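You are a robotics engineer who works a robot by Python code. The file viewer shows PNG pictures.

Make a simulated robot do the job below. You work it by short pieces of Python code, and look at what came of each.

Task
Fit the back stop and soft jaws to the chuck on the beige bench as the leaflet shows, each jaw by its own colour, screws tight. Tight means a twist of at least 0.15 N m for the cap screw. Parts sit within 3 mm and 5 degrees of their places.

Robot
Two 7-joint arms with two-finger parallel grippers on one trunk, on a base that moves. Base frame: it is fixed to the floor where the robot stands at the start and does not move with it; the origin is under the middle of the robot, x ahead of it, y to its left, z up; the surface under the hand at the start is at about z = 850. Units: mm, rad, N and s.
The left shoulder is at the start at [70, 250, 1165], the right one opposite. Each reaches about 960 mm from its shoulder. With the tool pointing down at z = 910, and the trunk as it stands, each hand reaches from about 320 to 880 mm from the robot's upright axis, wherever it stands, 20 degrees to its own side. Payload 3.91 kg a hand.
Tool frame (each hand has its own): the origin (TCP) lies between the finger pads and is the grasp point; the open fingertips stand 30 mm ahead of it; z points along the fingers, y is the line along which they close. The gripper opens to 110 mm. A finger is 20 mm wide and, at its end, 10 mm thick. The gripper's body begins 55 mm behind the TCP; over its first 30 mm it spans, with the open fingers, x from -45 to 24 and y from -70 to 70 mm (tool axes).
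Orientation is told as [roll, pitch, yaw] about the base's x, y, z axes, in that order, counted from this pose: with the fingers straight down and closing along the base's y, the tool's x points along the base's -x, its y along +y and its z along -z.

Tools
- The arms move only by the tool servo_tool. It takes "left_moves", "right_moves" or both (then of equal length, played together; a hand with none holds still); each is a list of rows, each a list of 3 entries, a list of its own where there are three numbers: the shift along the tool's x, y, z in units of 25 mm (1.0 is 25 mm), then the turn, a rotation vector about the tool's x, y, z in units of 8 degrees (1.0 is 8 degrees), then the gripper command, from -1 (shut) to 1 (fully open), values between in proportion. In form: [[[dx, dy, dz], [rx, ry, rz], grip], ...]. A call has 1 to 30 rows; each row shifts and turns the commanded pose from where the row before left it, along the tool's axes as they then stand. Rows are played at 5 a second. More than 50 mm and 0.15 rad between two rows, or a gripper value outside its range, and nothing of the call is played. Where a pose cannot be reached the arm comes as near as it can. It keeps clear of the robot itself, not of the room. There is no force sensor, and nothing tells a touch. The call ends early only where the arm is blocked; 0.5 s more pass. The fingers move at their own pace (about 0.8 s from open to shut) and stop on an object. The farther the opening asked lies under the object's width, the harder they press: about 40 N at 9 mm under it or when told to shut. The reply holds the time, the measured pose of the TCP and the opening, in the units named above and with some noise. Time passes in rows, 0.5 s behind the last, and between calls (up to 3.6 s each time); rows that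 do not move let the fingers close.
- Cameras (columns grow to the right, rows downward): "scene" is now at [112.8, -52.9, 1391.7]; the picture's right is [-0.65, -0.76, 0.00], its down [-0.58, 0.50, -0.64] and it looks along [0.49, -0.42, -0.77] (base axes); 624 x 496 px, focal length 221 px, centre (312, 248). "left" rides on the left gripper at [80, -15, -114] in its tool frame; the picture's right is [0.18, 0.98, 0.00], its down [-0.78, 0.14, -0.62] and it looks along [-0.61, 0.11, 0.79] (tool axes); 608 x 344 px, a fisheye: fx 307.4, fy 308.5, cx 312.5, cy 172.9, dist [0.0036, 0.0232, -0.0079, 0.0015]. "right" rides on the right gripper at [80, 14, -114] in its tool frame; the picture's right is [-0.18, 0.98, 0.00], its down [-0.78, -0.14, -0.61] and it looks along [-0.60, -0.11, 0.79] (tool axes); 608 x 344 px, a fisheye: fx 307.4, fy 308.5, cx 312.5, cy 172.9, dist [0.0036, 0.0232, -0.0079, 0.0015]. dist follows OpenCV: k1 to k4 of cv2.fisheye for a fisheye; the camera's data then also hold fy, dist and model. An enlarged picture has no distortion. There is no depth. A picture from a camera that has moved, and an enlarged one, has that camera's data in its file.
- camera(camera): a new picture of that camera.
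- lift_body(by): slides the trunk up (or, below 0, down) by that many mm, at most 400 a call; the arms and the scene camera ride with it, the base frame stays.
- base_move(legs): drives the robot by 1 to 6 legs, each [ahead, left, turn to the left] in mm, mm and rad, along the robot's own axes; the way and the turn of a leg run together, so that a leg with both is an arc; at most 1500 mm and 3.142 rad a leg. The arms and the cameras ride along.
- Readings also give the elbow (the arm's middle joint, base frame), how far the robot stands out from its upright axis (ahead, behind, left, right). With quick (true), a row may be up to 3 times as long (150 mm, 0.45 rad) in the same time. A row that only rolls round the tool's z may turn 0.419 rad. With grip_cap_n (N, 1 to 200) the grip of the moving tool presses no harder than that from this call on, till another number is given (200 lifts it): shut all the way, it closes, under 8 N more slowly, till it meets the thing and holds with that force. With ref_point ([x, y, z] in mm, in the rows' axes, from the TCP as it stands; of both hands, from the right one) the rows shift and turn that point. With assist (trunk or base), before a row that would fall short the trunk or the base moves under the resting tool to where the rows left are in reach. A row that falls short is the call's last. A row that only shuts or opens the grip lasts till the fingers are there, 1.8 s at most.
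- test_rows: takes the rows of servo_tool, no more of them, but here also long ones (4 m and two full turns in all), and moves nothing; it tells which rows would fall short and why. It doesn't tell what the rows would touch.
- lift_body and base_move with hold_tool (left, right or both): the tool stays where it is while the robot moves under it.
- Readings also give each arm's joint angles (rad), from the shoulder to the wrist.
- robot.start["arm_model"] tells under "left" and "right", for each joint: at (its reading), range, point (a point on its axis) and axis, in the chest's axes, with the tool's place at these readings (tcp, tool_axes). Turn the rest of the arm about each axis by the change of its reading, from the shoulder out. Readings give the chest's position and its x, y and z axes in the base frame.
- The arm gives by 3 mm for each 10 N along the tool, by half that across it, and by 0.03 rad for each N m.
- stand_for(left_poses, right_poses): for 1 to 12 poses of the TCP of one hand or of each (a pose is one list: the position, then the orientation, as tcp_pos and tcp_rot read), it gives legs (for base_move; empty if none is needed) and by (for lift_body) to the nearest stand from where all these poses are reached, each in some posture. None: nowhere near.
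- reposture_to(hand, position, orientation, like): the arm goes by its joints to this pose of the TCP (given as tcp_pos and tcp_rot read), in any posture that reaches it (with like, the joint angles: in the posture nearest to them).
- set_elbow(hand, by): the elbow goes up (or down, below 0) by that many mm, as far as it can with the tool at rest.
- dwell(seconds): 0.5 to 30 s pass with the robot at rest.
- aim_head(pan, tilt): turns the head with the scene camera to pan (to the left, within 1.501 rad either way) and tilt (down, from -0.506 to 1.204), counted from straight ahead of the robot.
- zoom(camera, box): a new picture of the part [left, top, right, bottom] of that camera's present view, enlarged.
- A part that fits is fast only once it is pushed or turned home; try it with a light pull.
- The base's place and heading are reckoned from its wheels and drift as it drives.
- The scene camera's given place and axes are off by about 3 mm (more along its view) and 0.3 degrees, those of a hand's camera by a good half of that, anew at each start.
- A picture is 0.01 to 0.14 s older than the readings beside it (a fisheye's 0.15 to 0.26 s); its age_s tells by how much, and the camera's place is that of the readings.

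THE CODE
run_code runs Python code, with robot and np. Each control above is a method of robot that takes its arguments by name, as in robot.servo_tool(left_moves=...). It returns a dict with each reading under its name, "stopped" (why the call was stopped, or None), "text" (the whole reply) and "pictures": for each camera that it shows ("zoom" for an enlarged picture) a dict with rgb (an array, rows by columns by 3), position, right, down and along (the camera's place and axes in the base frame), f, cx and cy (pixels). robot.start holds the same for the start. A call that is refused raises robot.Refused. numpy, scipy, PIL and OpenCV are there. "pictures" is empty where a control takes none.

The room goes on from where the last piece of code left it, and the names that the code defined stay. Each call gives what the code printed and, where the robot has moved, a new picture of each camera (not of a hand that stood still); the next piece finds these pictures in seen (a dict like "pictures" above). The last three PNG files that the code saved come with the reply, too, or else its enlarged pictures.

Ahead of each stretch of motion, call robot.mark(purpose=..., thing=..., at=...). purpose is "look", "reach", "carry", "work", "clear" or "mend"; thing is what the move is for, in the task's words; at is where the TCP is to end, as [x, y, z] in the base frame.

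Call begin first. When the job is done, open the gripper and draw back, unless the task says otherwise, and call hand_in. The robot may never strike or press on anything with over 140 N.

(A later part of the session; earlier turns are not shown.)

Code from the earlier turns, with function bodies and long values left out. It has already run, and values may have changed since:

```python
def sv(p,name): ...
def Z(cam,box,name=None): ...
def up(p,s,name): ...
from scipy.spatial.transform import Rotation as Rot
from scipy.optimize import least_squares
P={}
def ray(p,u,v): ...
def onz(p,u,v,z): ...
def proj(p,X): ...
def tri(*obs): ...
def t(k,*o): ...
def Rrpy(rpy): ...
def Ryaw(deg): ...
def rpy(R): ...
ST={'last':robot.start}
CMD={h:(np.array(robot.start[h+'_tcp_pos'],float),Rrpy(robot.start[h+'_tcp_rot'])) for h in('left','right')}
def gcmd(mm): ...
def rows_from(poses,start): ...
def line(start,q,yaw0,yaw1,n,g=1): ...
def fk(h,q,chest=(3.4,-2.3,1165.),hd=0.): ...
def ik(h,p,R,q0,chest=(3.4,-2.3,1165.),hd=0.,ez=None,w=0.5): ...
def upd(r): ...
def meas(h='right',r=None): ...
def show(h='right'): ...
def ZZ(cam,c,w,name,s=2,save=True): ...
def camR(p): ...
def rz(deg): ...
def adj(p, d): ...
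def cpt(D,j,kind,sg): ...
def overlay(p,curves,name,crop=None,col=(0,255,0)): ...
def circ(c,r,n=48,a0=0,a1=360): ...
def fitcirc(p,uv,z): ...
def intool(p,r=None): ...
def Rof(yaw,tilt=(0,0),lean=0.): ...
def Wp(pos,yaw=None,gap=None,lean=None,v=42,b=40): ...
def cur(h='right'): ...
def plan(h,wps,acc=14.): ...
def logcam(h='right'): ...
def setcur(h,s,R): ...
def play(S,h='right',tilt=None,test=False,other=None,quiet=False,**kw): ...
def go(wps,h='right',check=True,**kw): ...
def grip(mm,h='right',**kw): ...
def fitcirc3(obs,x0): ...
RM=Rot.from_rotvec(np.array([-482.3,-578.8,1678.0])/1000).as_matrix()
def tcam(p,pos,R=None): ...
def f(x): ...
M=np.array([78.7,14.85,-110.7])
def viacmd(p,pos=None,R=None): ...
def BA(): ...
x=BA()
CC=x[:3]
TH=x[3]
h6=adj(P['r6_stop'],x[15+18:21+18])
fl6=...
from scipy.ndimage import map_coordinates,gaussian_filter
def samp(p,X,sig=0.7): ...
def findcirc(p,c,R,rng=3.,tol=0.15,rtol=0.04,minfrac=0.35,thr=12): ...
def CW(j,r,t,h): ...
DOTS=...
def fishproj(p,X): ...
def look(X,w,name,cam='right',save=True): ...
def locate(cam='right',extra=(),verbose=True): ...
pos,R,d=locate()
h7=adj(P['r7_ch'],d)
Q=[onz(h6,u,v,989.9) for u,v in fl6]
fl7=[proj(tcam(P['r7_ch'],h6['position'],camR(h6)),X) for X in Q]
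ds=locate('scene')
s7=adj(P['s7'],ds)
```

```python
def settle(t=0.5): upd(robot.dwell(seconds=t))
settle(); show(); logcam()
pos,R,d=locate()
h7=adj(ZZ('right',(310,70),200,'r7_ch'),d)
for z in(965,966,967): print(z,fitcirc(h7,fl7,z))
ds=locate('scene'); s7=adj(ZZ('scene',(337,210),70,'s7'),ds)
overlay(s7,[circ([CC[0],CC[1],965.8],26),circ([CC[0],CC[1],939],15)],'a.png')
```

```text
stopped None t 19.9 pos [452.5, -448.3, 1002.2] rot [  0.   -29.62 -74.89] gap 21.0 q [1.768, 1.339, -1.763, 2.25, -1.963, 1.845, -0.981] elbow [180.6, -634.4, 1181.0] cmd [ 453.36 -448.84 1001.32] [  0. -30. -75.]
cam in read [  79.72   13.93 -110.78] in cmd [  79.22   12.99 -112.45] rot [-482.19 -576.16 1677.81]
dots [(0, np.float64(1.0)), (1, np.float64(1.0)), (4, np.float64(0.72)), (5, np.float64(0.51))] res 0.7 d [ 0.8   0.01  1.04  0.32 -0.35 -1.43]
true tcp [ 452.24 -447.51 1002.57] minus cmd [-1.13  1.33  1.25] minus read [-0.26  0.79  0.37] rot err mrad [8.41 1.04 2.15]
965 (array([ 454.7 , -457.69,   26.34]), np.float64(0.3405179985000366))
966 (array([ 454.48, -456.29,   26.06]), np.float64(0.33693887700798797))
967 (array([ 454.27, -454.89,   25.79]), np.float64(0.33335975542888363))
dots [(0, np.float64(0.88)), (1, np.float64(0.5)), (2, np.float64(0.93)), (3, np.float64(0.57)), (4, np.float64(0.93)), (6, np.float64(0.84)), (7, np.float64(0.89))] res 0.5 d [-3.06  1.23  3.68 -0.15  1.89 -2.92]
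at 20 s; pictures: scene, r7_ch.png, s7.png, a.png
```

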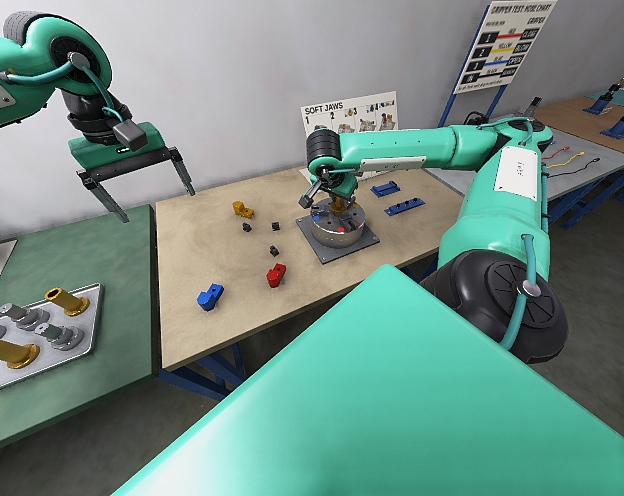

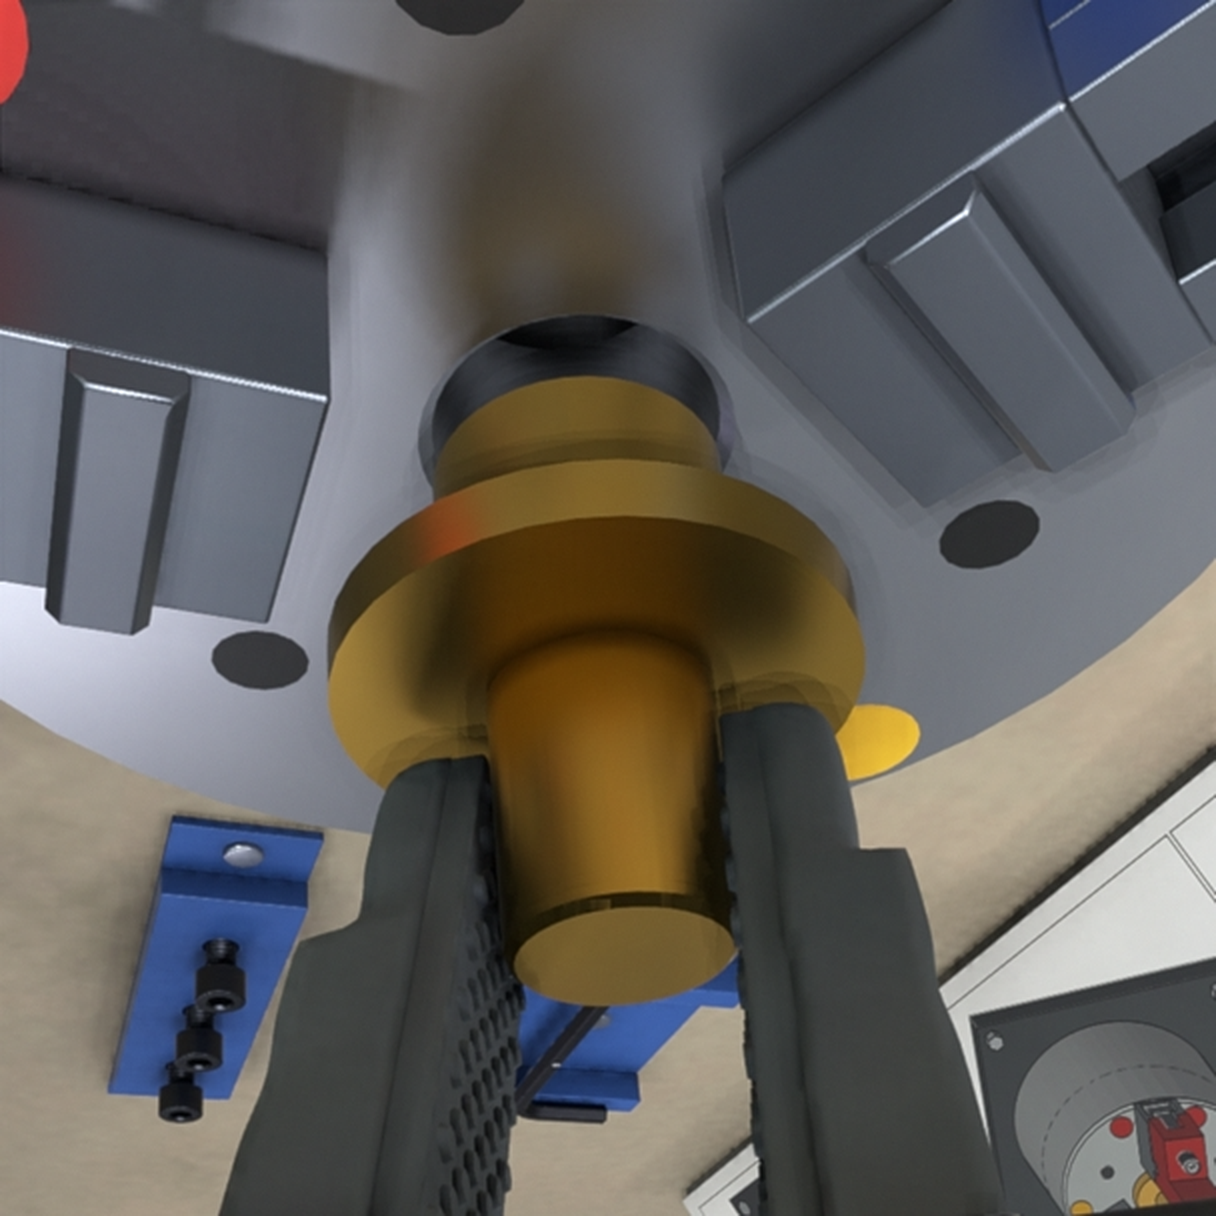

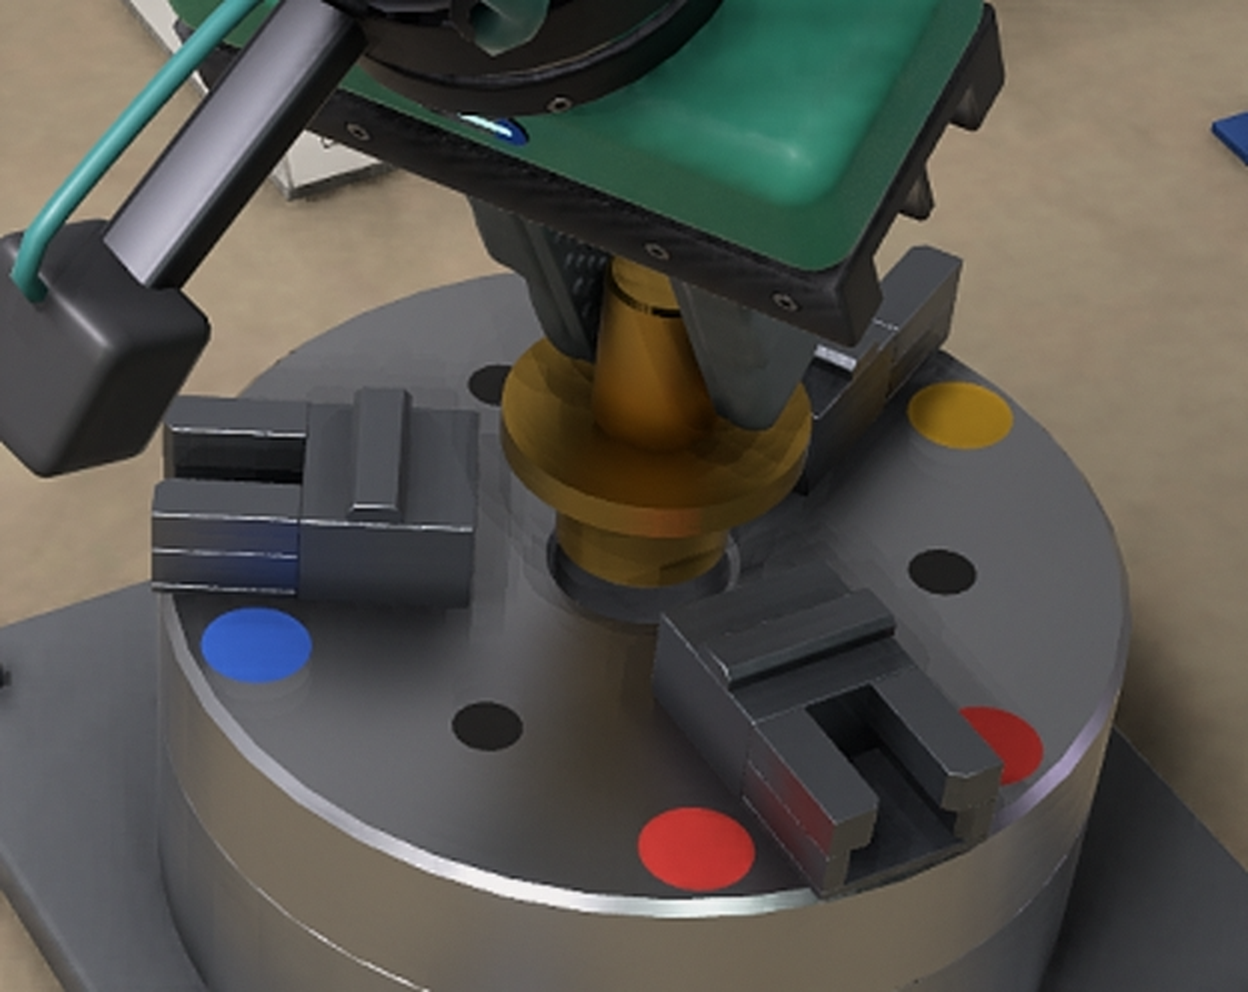

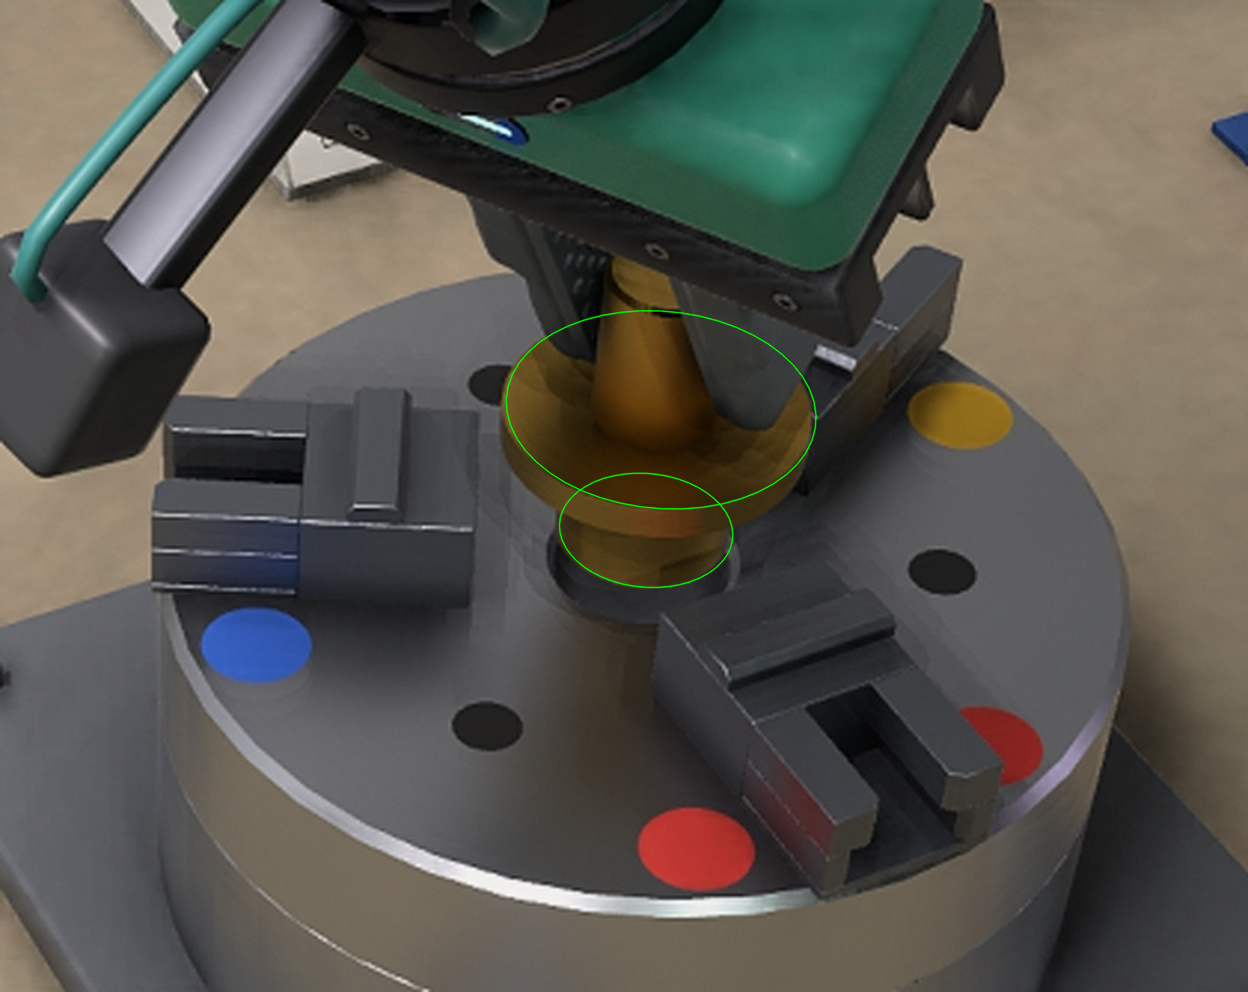

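```python
robot.mark(purpose='work',thing='back stop',at=[453.5,-449.5,974])
p0=CMD['right'][0].copy()
go([Wp(p0+[0.1,-0.7,-4],v=5,b=2),Wp(p0+[0.1,-0.7,-31],v=6)]); settle()
pos,R,d=locate()
h=adj(ZZ('right',(310,70),200,'r8_ch'),d)
for z in(938,939,940): print(z,fitcirc(h,fl7,z))
overlay(h,[circ([CC[0],CC[1],939],26),circ([CC[0],CC[1],933],26)],'a.png')
ZZ('scene',(337,210),70,'s8')
```

```text
6 rows every row is in reach
stopped None t 21.4 pos [452.8, -449.3, 973.7] rot [ -0.06 -29.85 -75.  ] gap 21.0 q [1.709, 1.335, -1.791, 2.244, -2.023, 1.796, -0.955] elbow [181.4, -634.3, 1173.0] cmd [ 453.46 -449.54  970.32] [  0. -30. -75.]
cam in read [  80.84   14.63 -110.17] in cmd [  79.21   14.16 -113.49] rot [-484.72 -577.64 1677.7 ]
dots [(0, np.float64(0.72)), (1, np.float64(0.64)), (2, np.float64(1.0)), (4, np.float64(1.0)), (7, np.float64(0.57))] res 0.2 d [ 0.45 -0.84  1.56 -0.38 -0.41 -0.27]
true tcp [ 452.91 -448.66  973.82] minus cmd [-0.55  0.88  3.5 ] minus read [0.11 0.64 0.12] rot err mrad [ 1.82 -0.21  1.01]
938 (array([ 455.03, -456.55,   25.88]), np.float64(0.31144030865209515))
939 (array([ 454.81, -455.14,   25.6 ]), np.float64(0.3080755817585761))
940 (array([ 454.6 , -453.72,   25.32]), np.float64(0.3047108549091959))
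at 22 s; pictures: scene, right, r8_ch.png, a.png, s8.png
```

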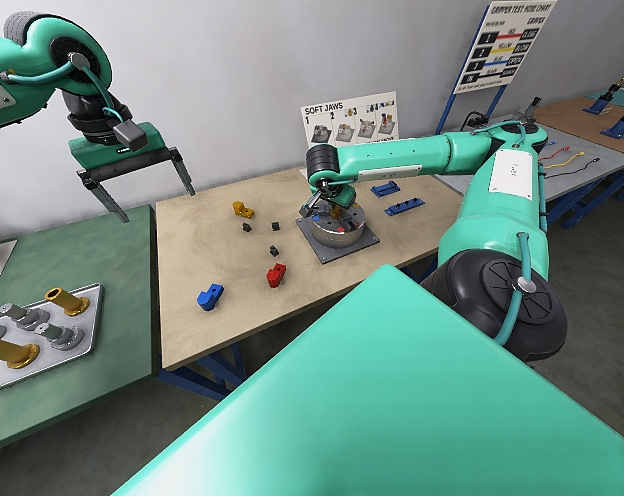

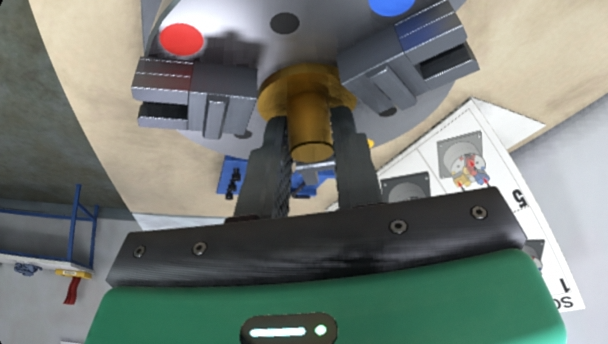

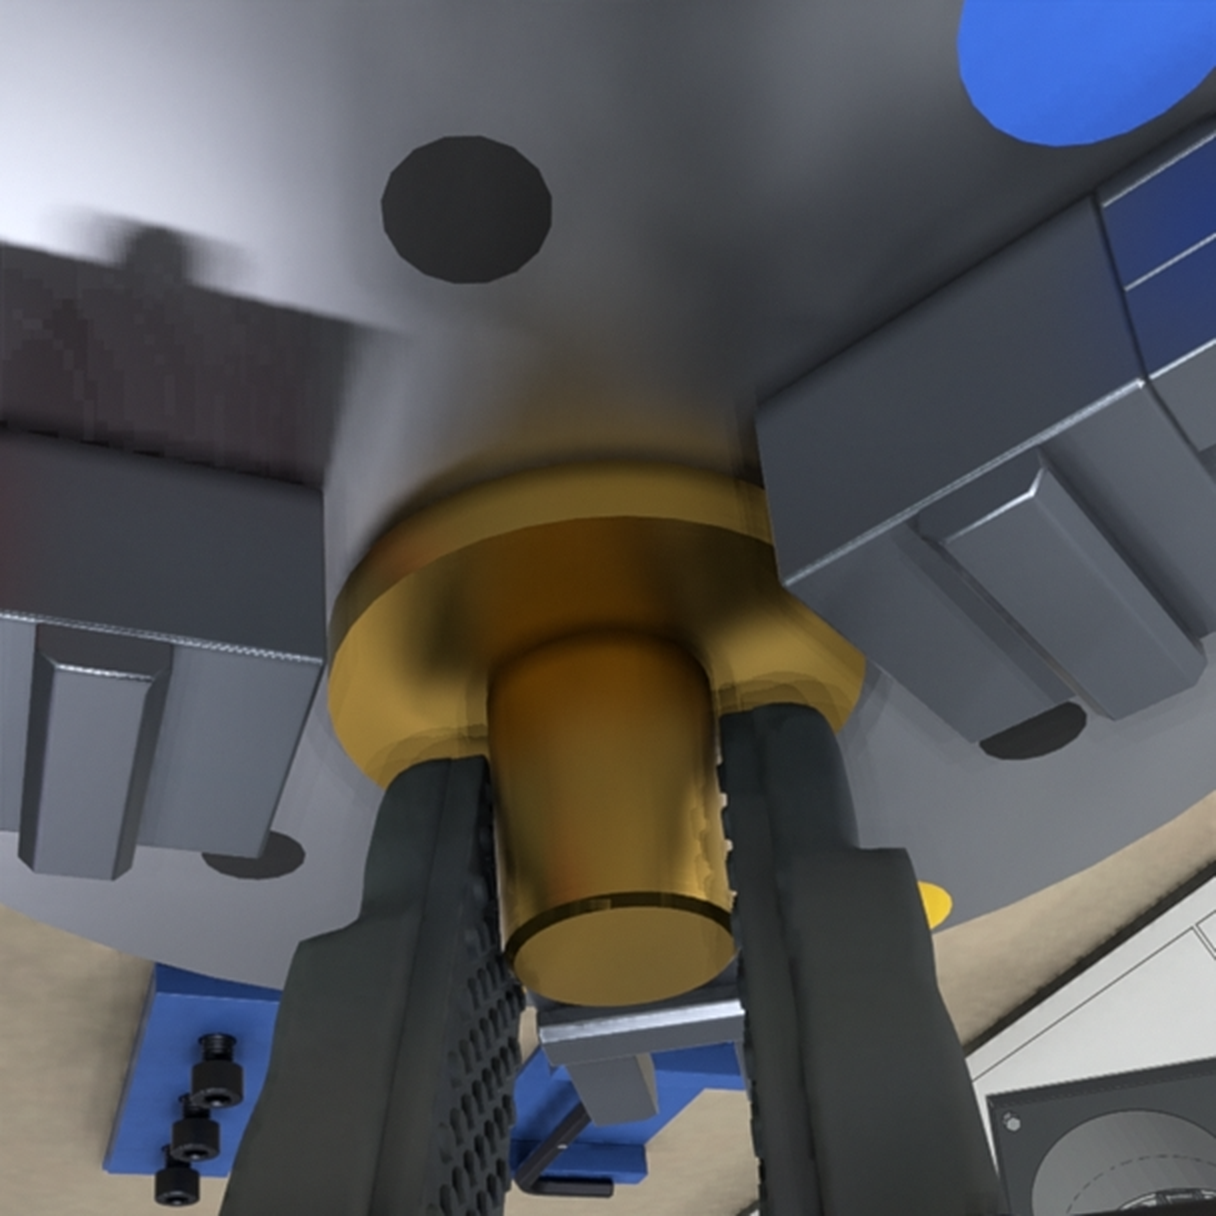

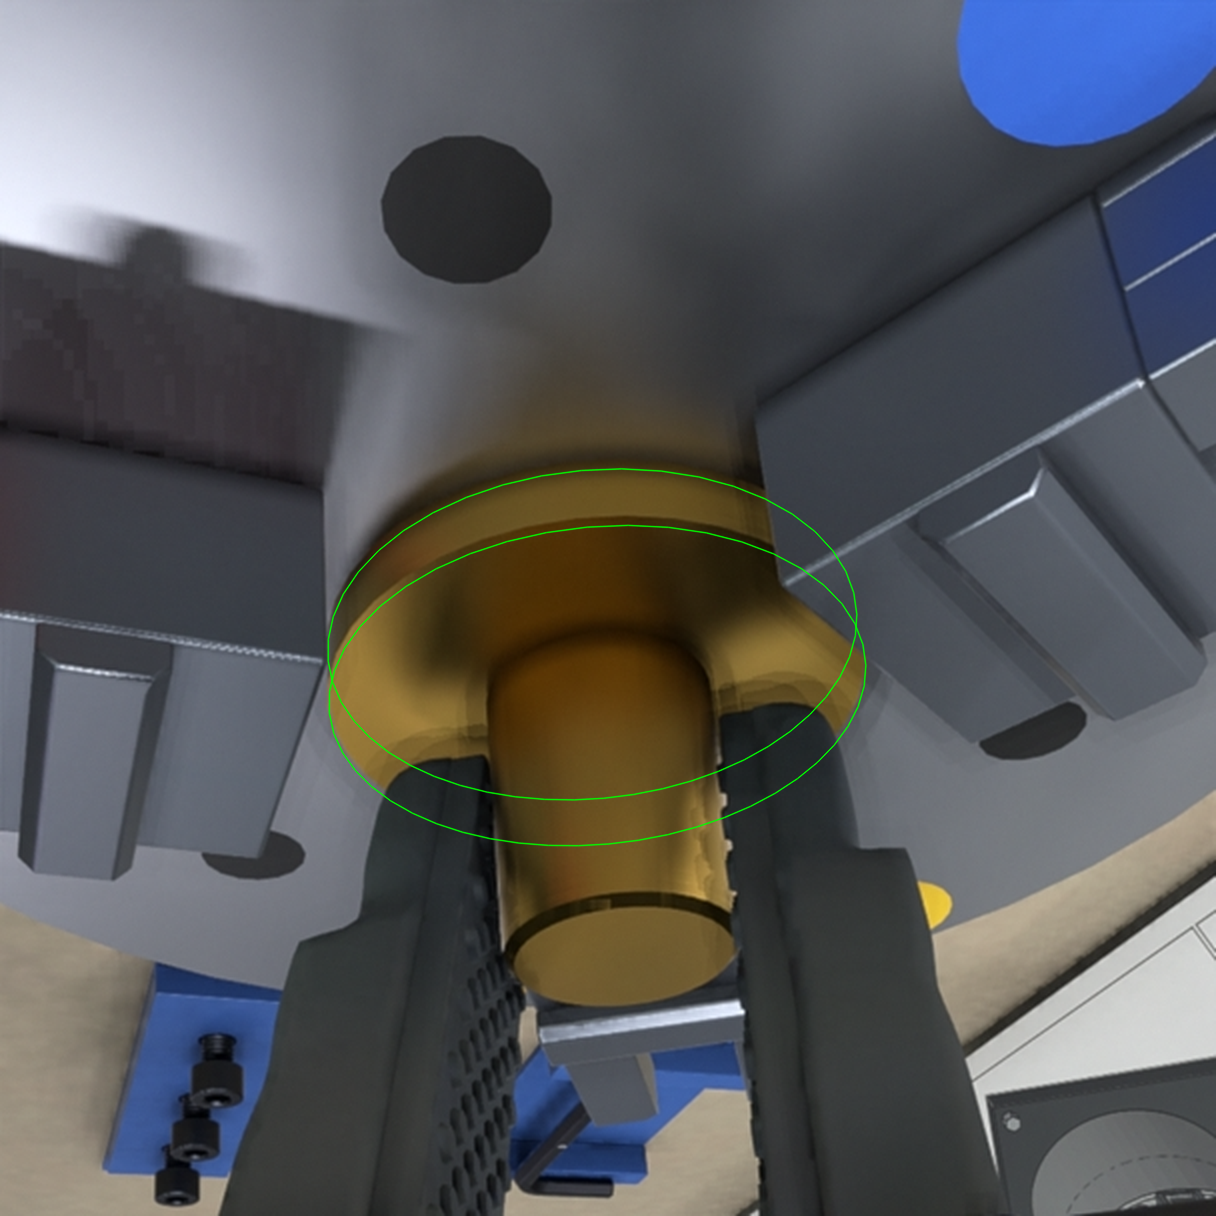

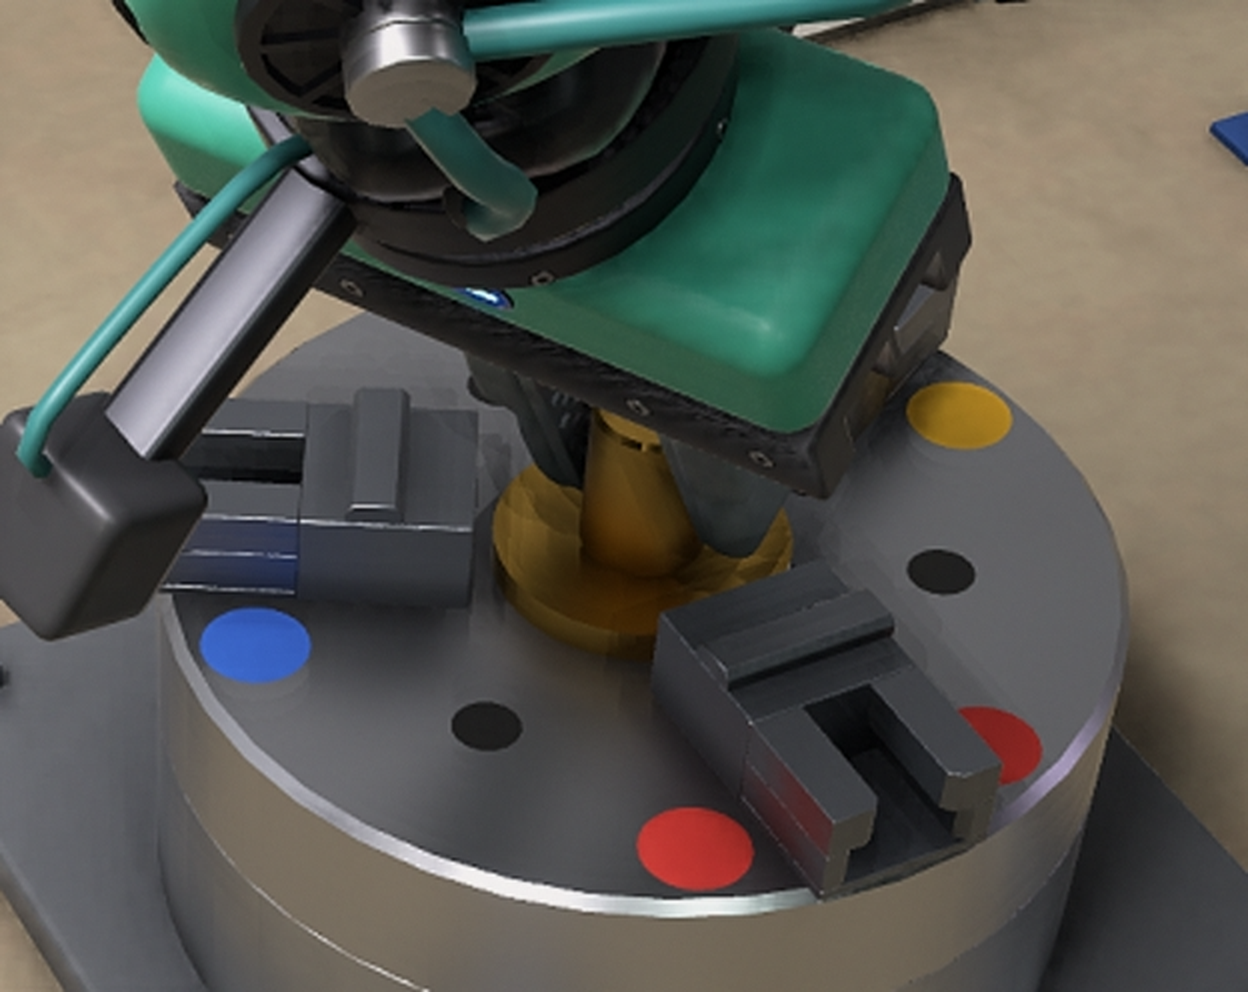

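```python
def onplane(p,u,v,X0,n):
    o,d_=ray(p,u,v); return o+d_*((X0-o)@n)/(d_@n)
def LC(j,X): return rz(TH+120*j).T@(np.array(X)-CC)
pr=adj(P['r6_red'],x[15+18:21+18]); n=rz(TH)@[0,1,0]
for nm,uv in dict(floor=(639,111),lip=(632,205),top=(623,300),bot=(648,96),bot2=(1146,238),top2=(1146,437),lip2=(139,73),top3=(119,175),floor3=(237,1),ten1=(779,349),ten2=(948,391),tent1=(802,399),tent2=(924,430)).items(): print(nm,LC(0,onplane(pr,*uv,CW(0,0,-15.9,0),n)))
h8=adj(look(CW(0,72,0,12),110,'r8_red'),d); h8b=adj(look(CW(2,72,0,12),110,'r8_blue'),d)
```

```text
floor [ 60.15 -15.9    1.64]
lip [ 60.09 -15.9    9.65]
top [ 60.13 -15.9   17.44]
bot [ 59.74 -15.9    0.14]
bot2 [ 30.32 -15.9    0.14]
top2 [ 30.66 -15.9   17.69]
lip2 [ 84.8  -15.9    9.72]
top3 [ 84.77 -15.9   17.75]
floor3 [ 80.97 -15.9    1.94]
ten1 [ 51.76 -15.9   18.16]
ten2 [ 42.32 -15.9   18.07]
tent1 [ 50.39 -15.9   21.67]
tent2 [ 43.64 -15.9   21.72]
at 22 s; pictures: r8_red.png, r8_blue.png
```

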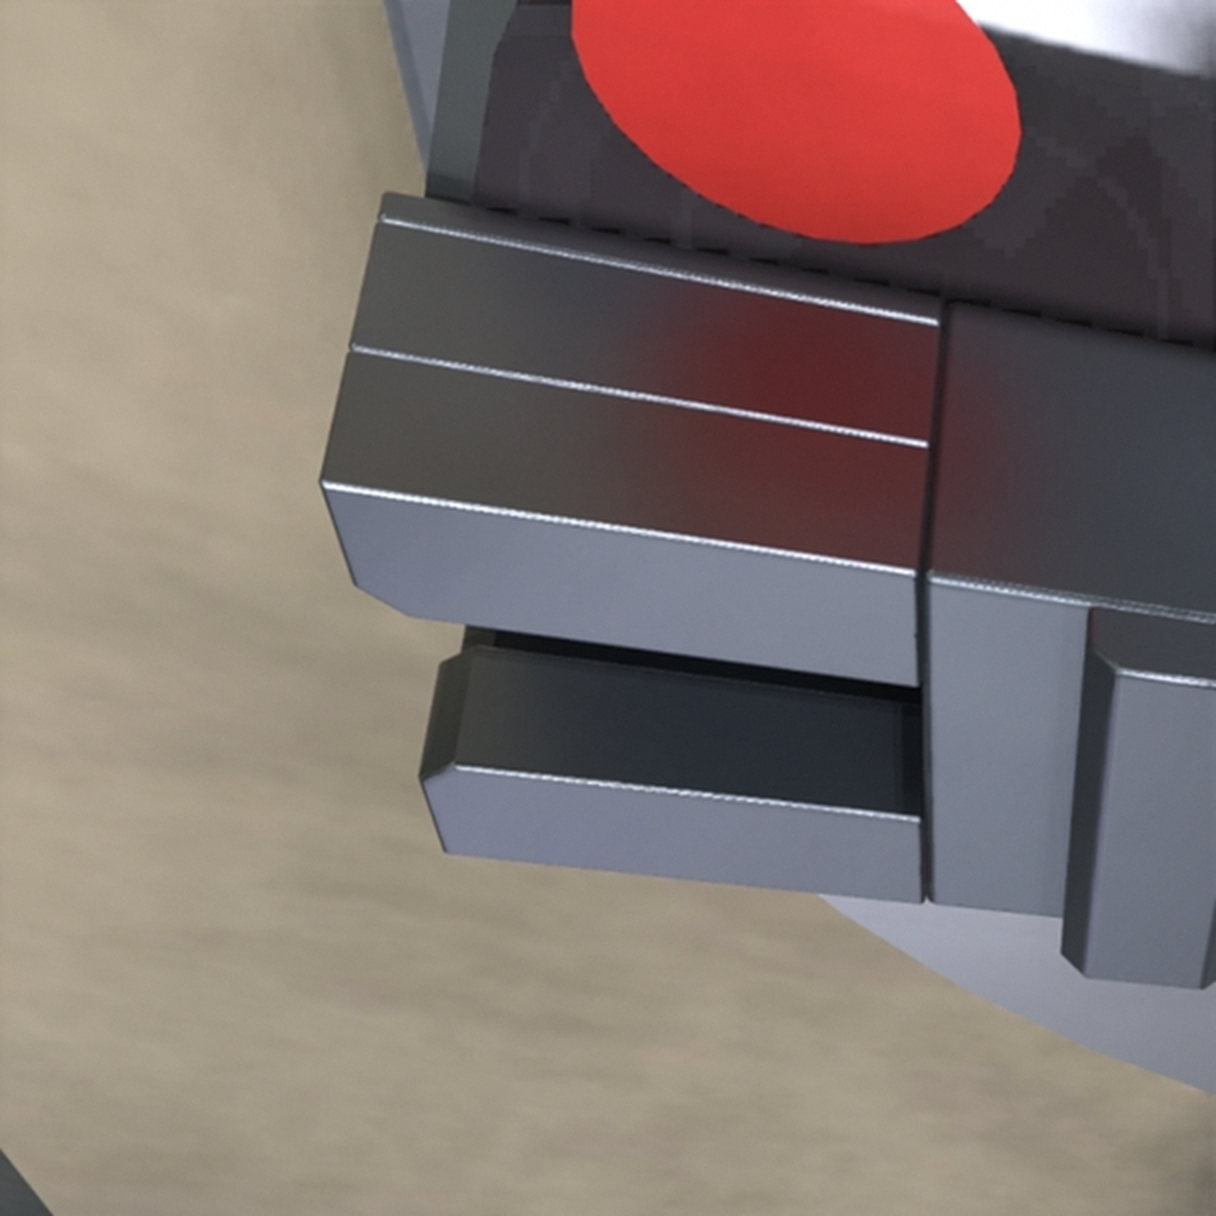

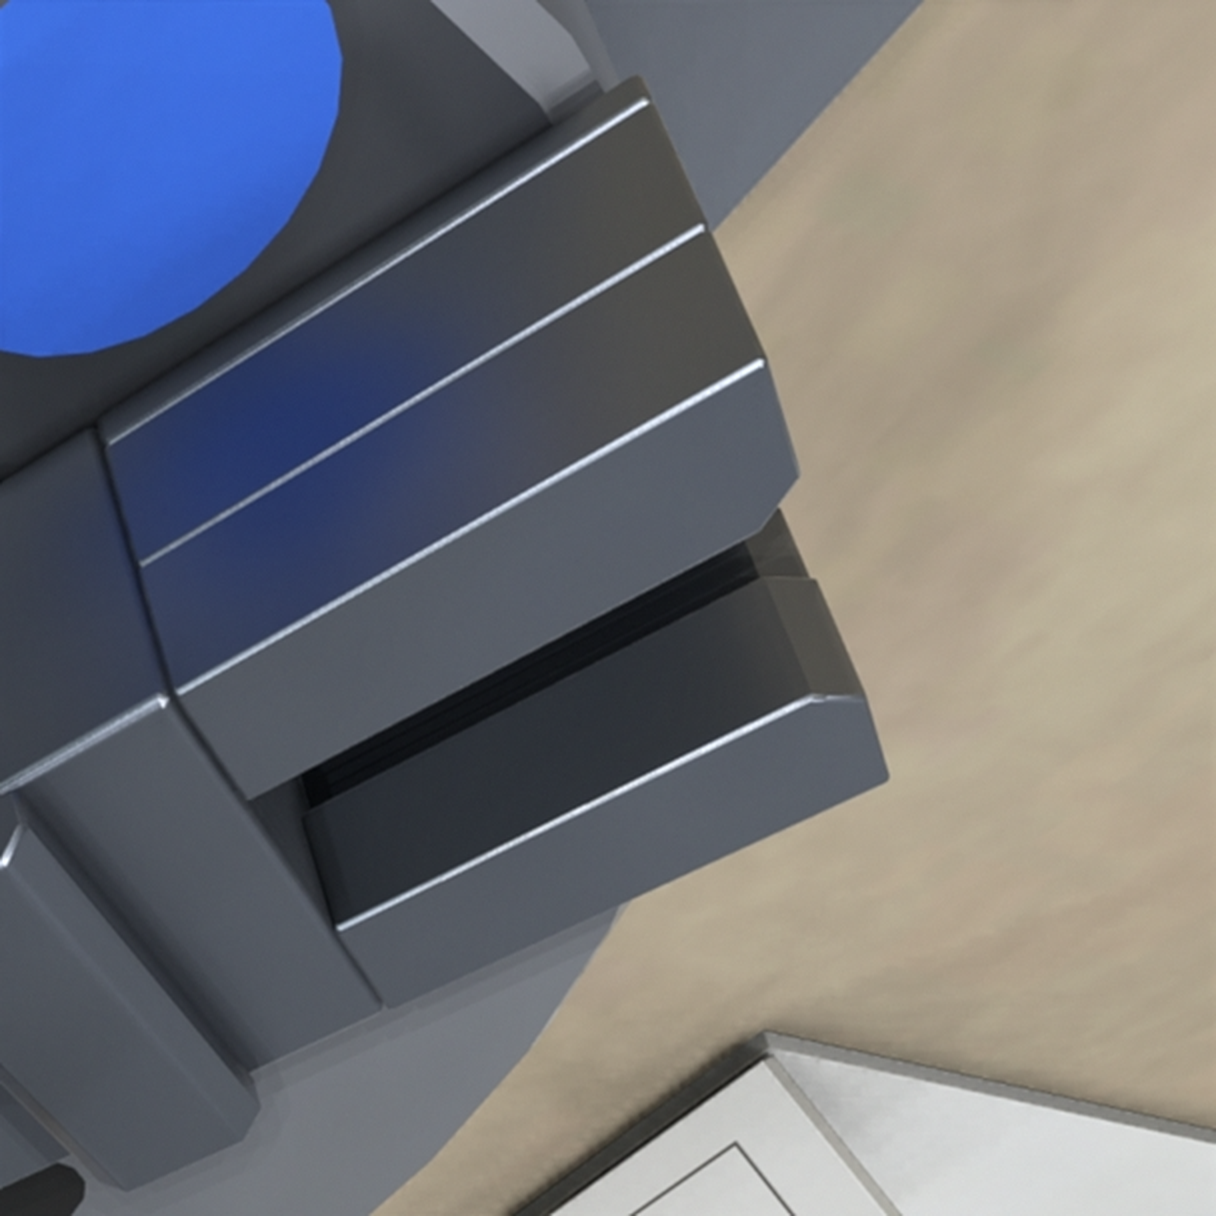

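```python
robot.mark(purpose='clear',thing='back stop',at=(CMD['right'][0]+[0,0,45]).round(1).tolist())
s=cur(); s[2]+=2.5; s1=s.copy(); s1[4]=28
play([s,s1,s1],quiet=True); print(ST['last']['right_finger_gap'])
p0=CMD['right'][0].copy()
robot.mark(purpose='reach',thing='T-nut',at=[598,-307,898])
SL=plan('left',[Wp((500,200,1150),0,110,0,v=25)]); okl=play(SL,'left',test=True)
S=plan('right',[Wp(p0+[0,0,50],v=25,b=20),Wp((560,-345,1010),-110,30,5),Wp((598,-307,960),-118,30,0,b=25),Wp((598,-307,925),v=18)])
if play(S,test=True) and okl:
    play(S,other=SL); settle()
    look([598,-307,868],102,'n1')
```

```text
28.2
12 rows every row is in reach
12 rows every row is in reach
stopped None t 26.3 pos [597.3, -306.4, 925.4] rot [  -0.06    0.17 -118.09] gap 29.2 q [1.517, 0.932, -1.623, 1.737, -1.621, 1.478, -0.272] elbow [324.2, -558.0, 1152.5] cmd [ 598. -307.  925.] [   0.    0. -118.]
cam in read [  79.69   14.78 -111.58] in cmd [  79.54   14.11 -112.2 ] rot [-484.65 -578.8  1678.47]
at 27 s; pictures: scene, right, left, n1.png
```

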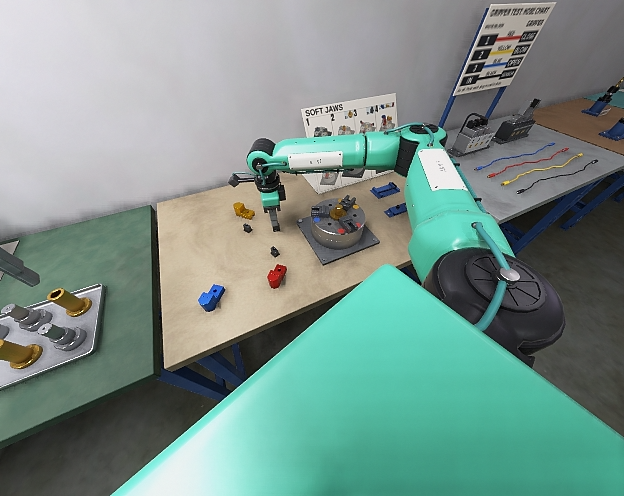

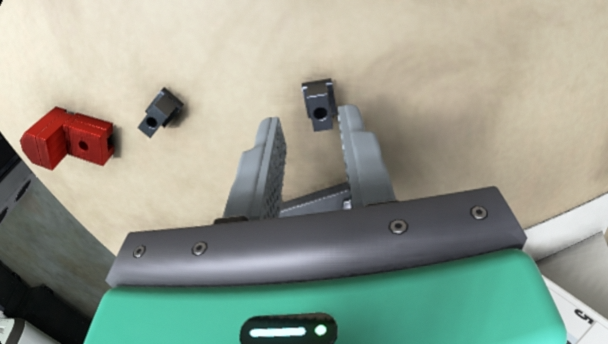

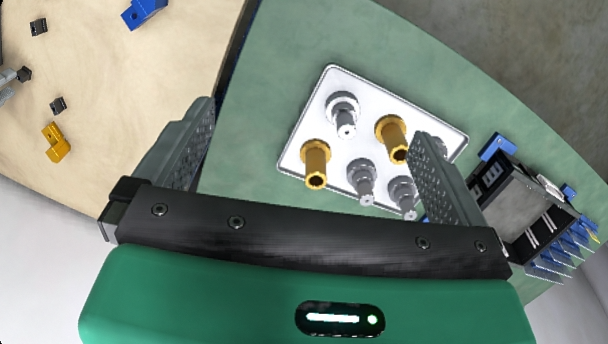

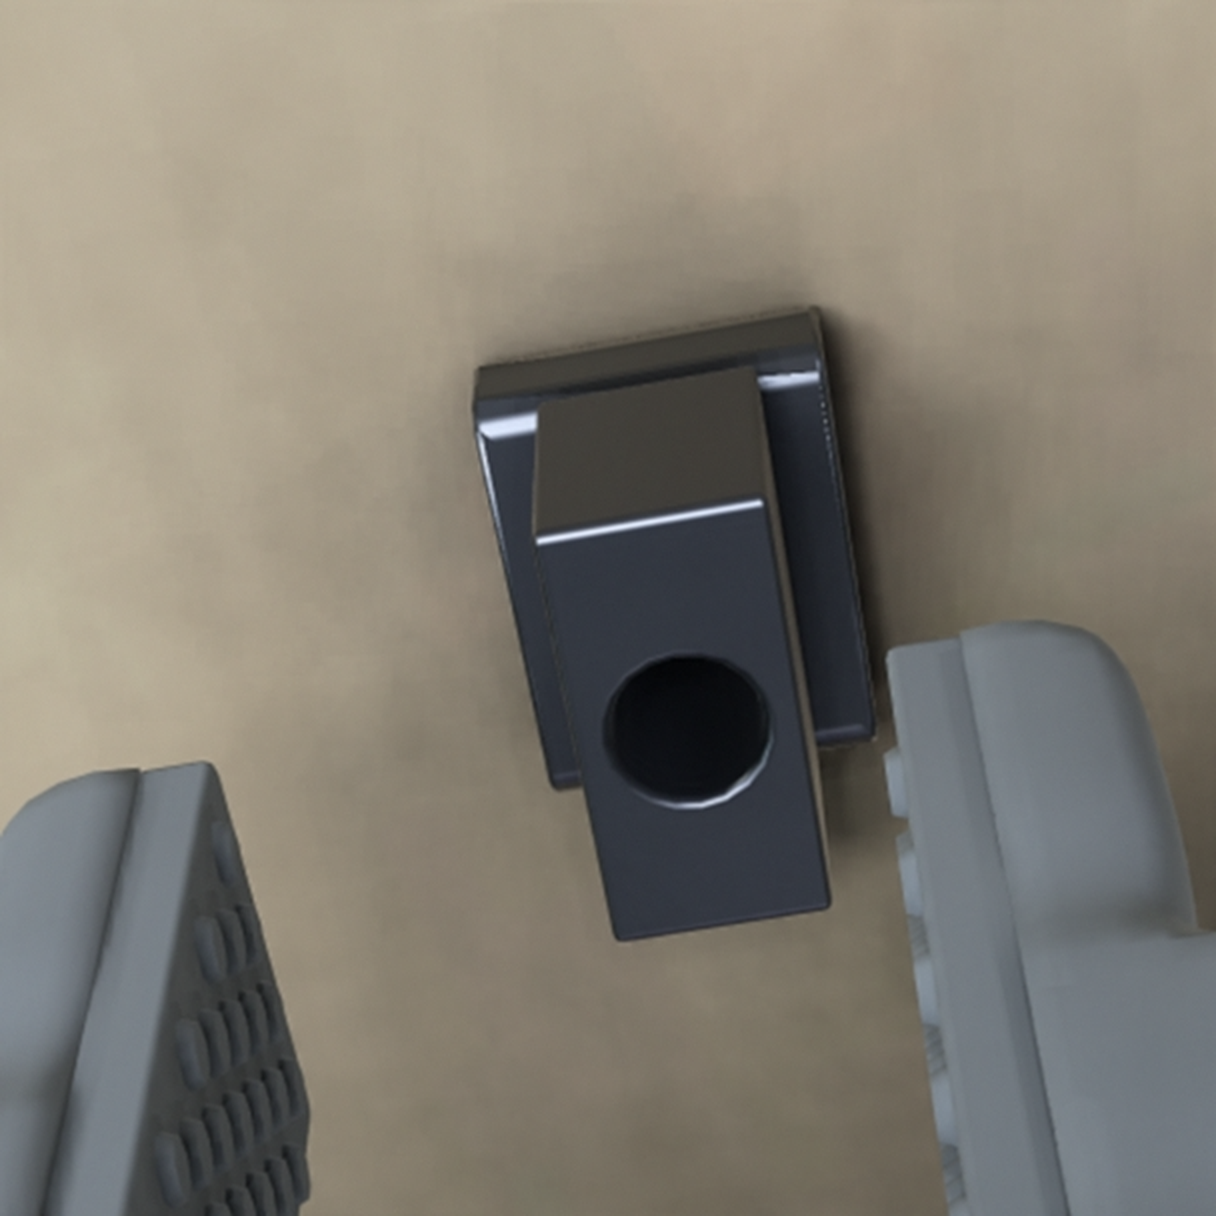

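```python
look([513,-243,868],102,'n1_C');look([435,-205,875],110,'n1_red')
def best(p,r=None):
    # hand camera pose: mean of given camera pose, reading and command
    a,R=meas('right',p['read']); Rc=camR(p)@RM.T; Rm=Rot.from_matrix([R,Rc]).mean().as_matrix()
    pos=(a+CMD['right'][0]+(p['position']-Rm@np.array([79.6,14.65,-111.7])))/3
    return pos,Rm
pos,R=best(P['n1']); print(pos)
q=tcam(P['n1'],pos+R@M,R@RM)
for z in (872,874,876):
    Q=np.array([onz(q,*uv,z) for uv in[(536,541),(764,500),(831,908),(616,942)]]); print(z,Q.mean(0),np.linalg.norm(Q-np.roll(Q,1,0),axis=1),np.degrees(np.arctan2(*((Q[0]+Q[1]-Q[2]-Q[3])[[1,0]]))))
for z in (848,850,852):
    Q=np.array([onz(q,*uv,z) for uv in[(479,367),(819,306)]]); print(z,Q.mean(0),np.linalg.norm(Q[0]-Q[1]))
ST['n1pose']=(pos,R)
```

```text
[ 597.5  -306.63  925.34]
872 [ 599.41 -312.68  872.  ] [23.73 11.71 23.82 11.91] 61.95850695714729
874 [ 599.99 -311.85  874.  ] [23.44 11.56 23.53 11.76] 61.95850695714719
876 [ 600.58 -311.02  876.  ] [23.15 11.42 23.24 11.62] 61.958506957147115
848 [ 605.38 -301.98  848.  ] 19.312887847437885
850 [ 605.83 -301.36  850.  ] 19.10766989039292
852 [ 606.28 -300.75  852.  ] 18.902451933347983
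at 27 s; pictures: n1_C.png, n1_red.png
```

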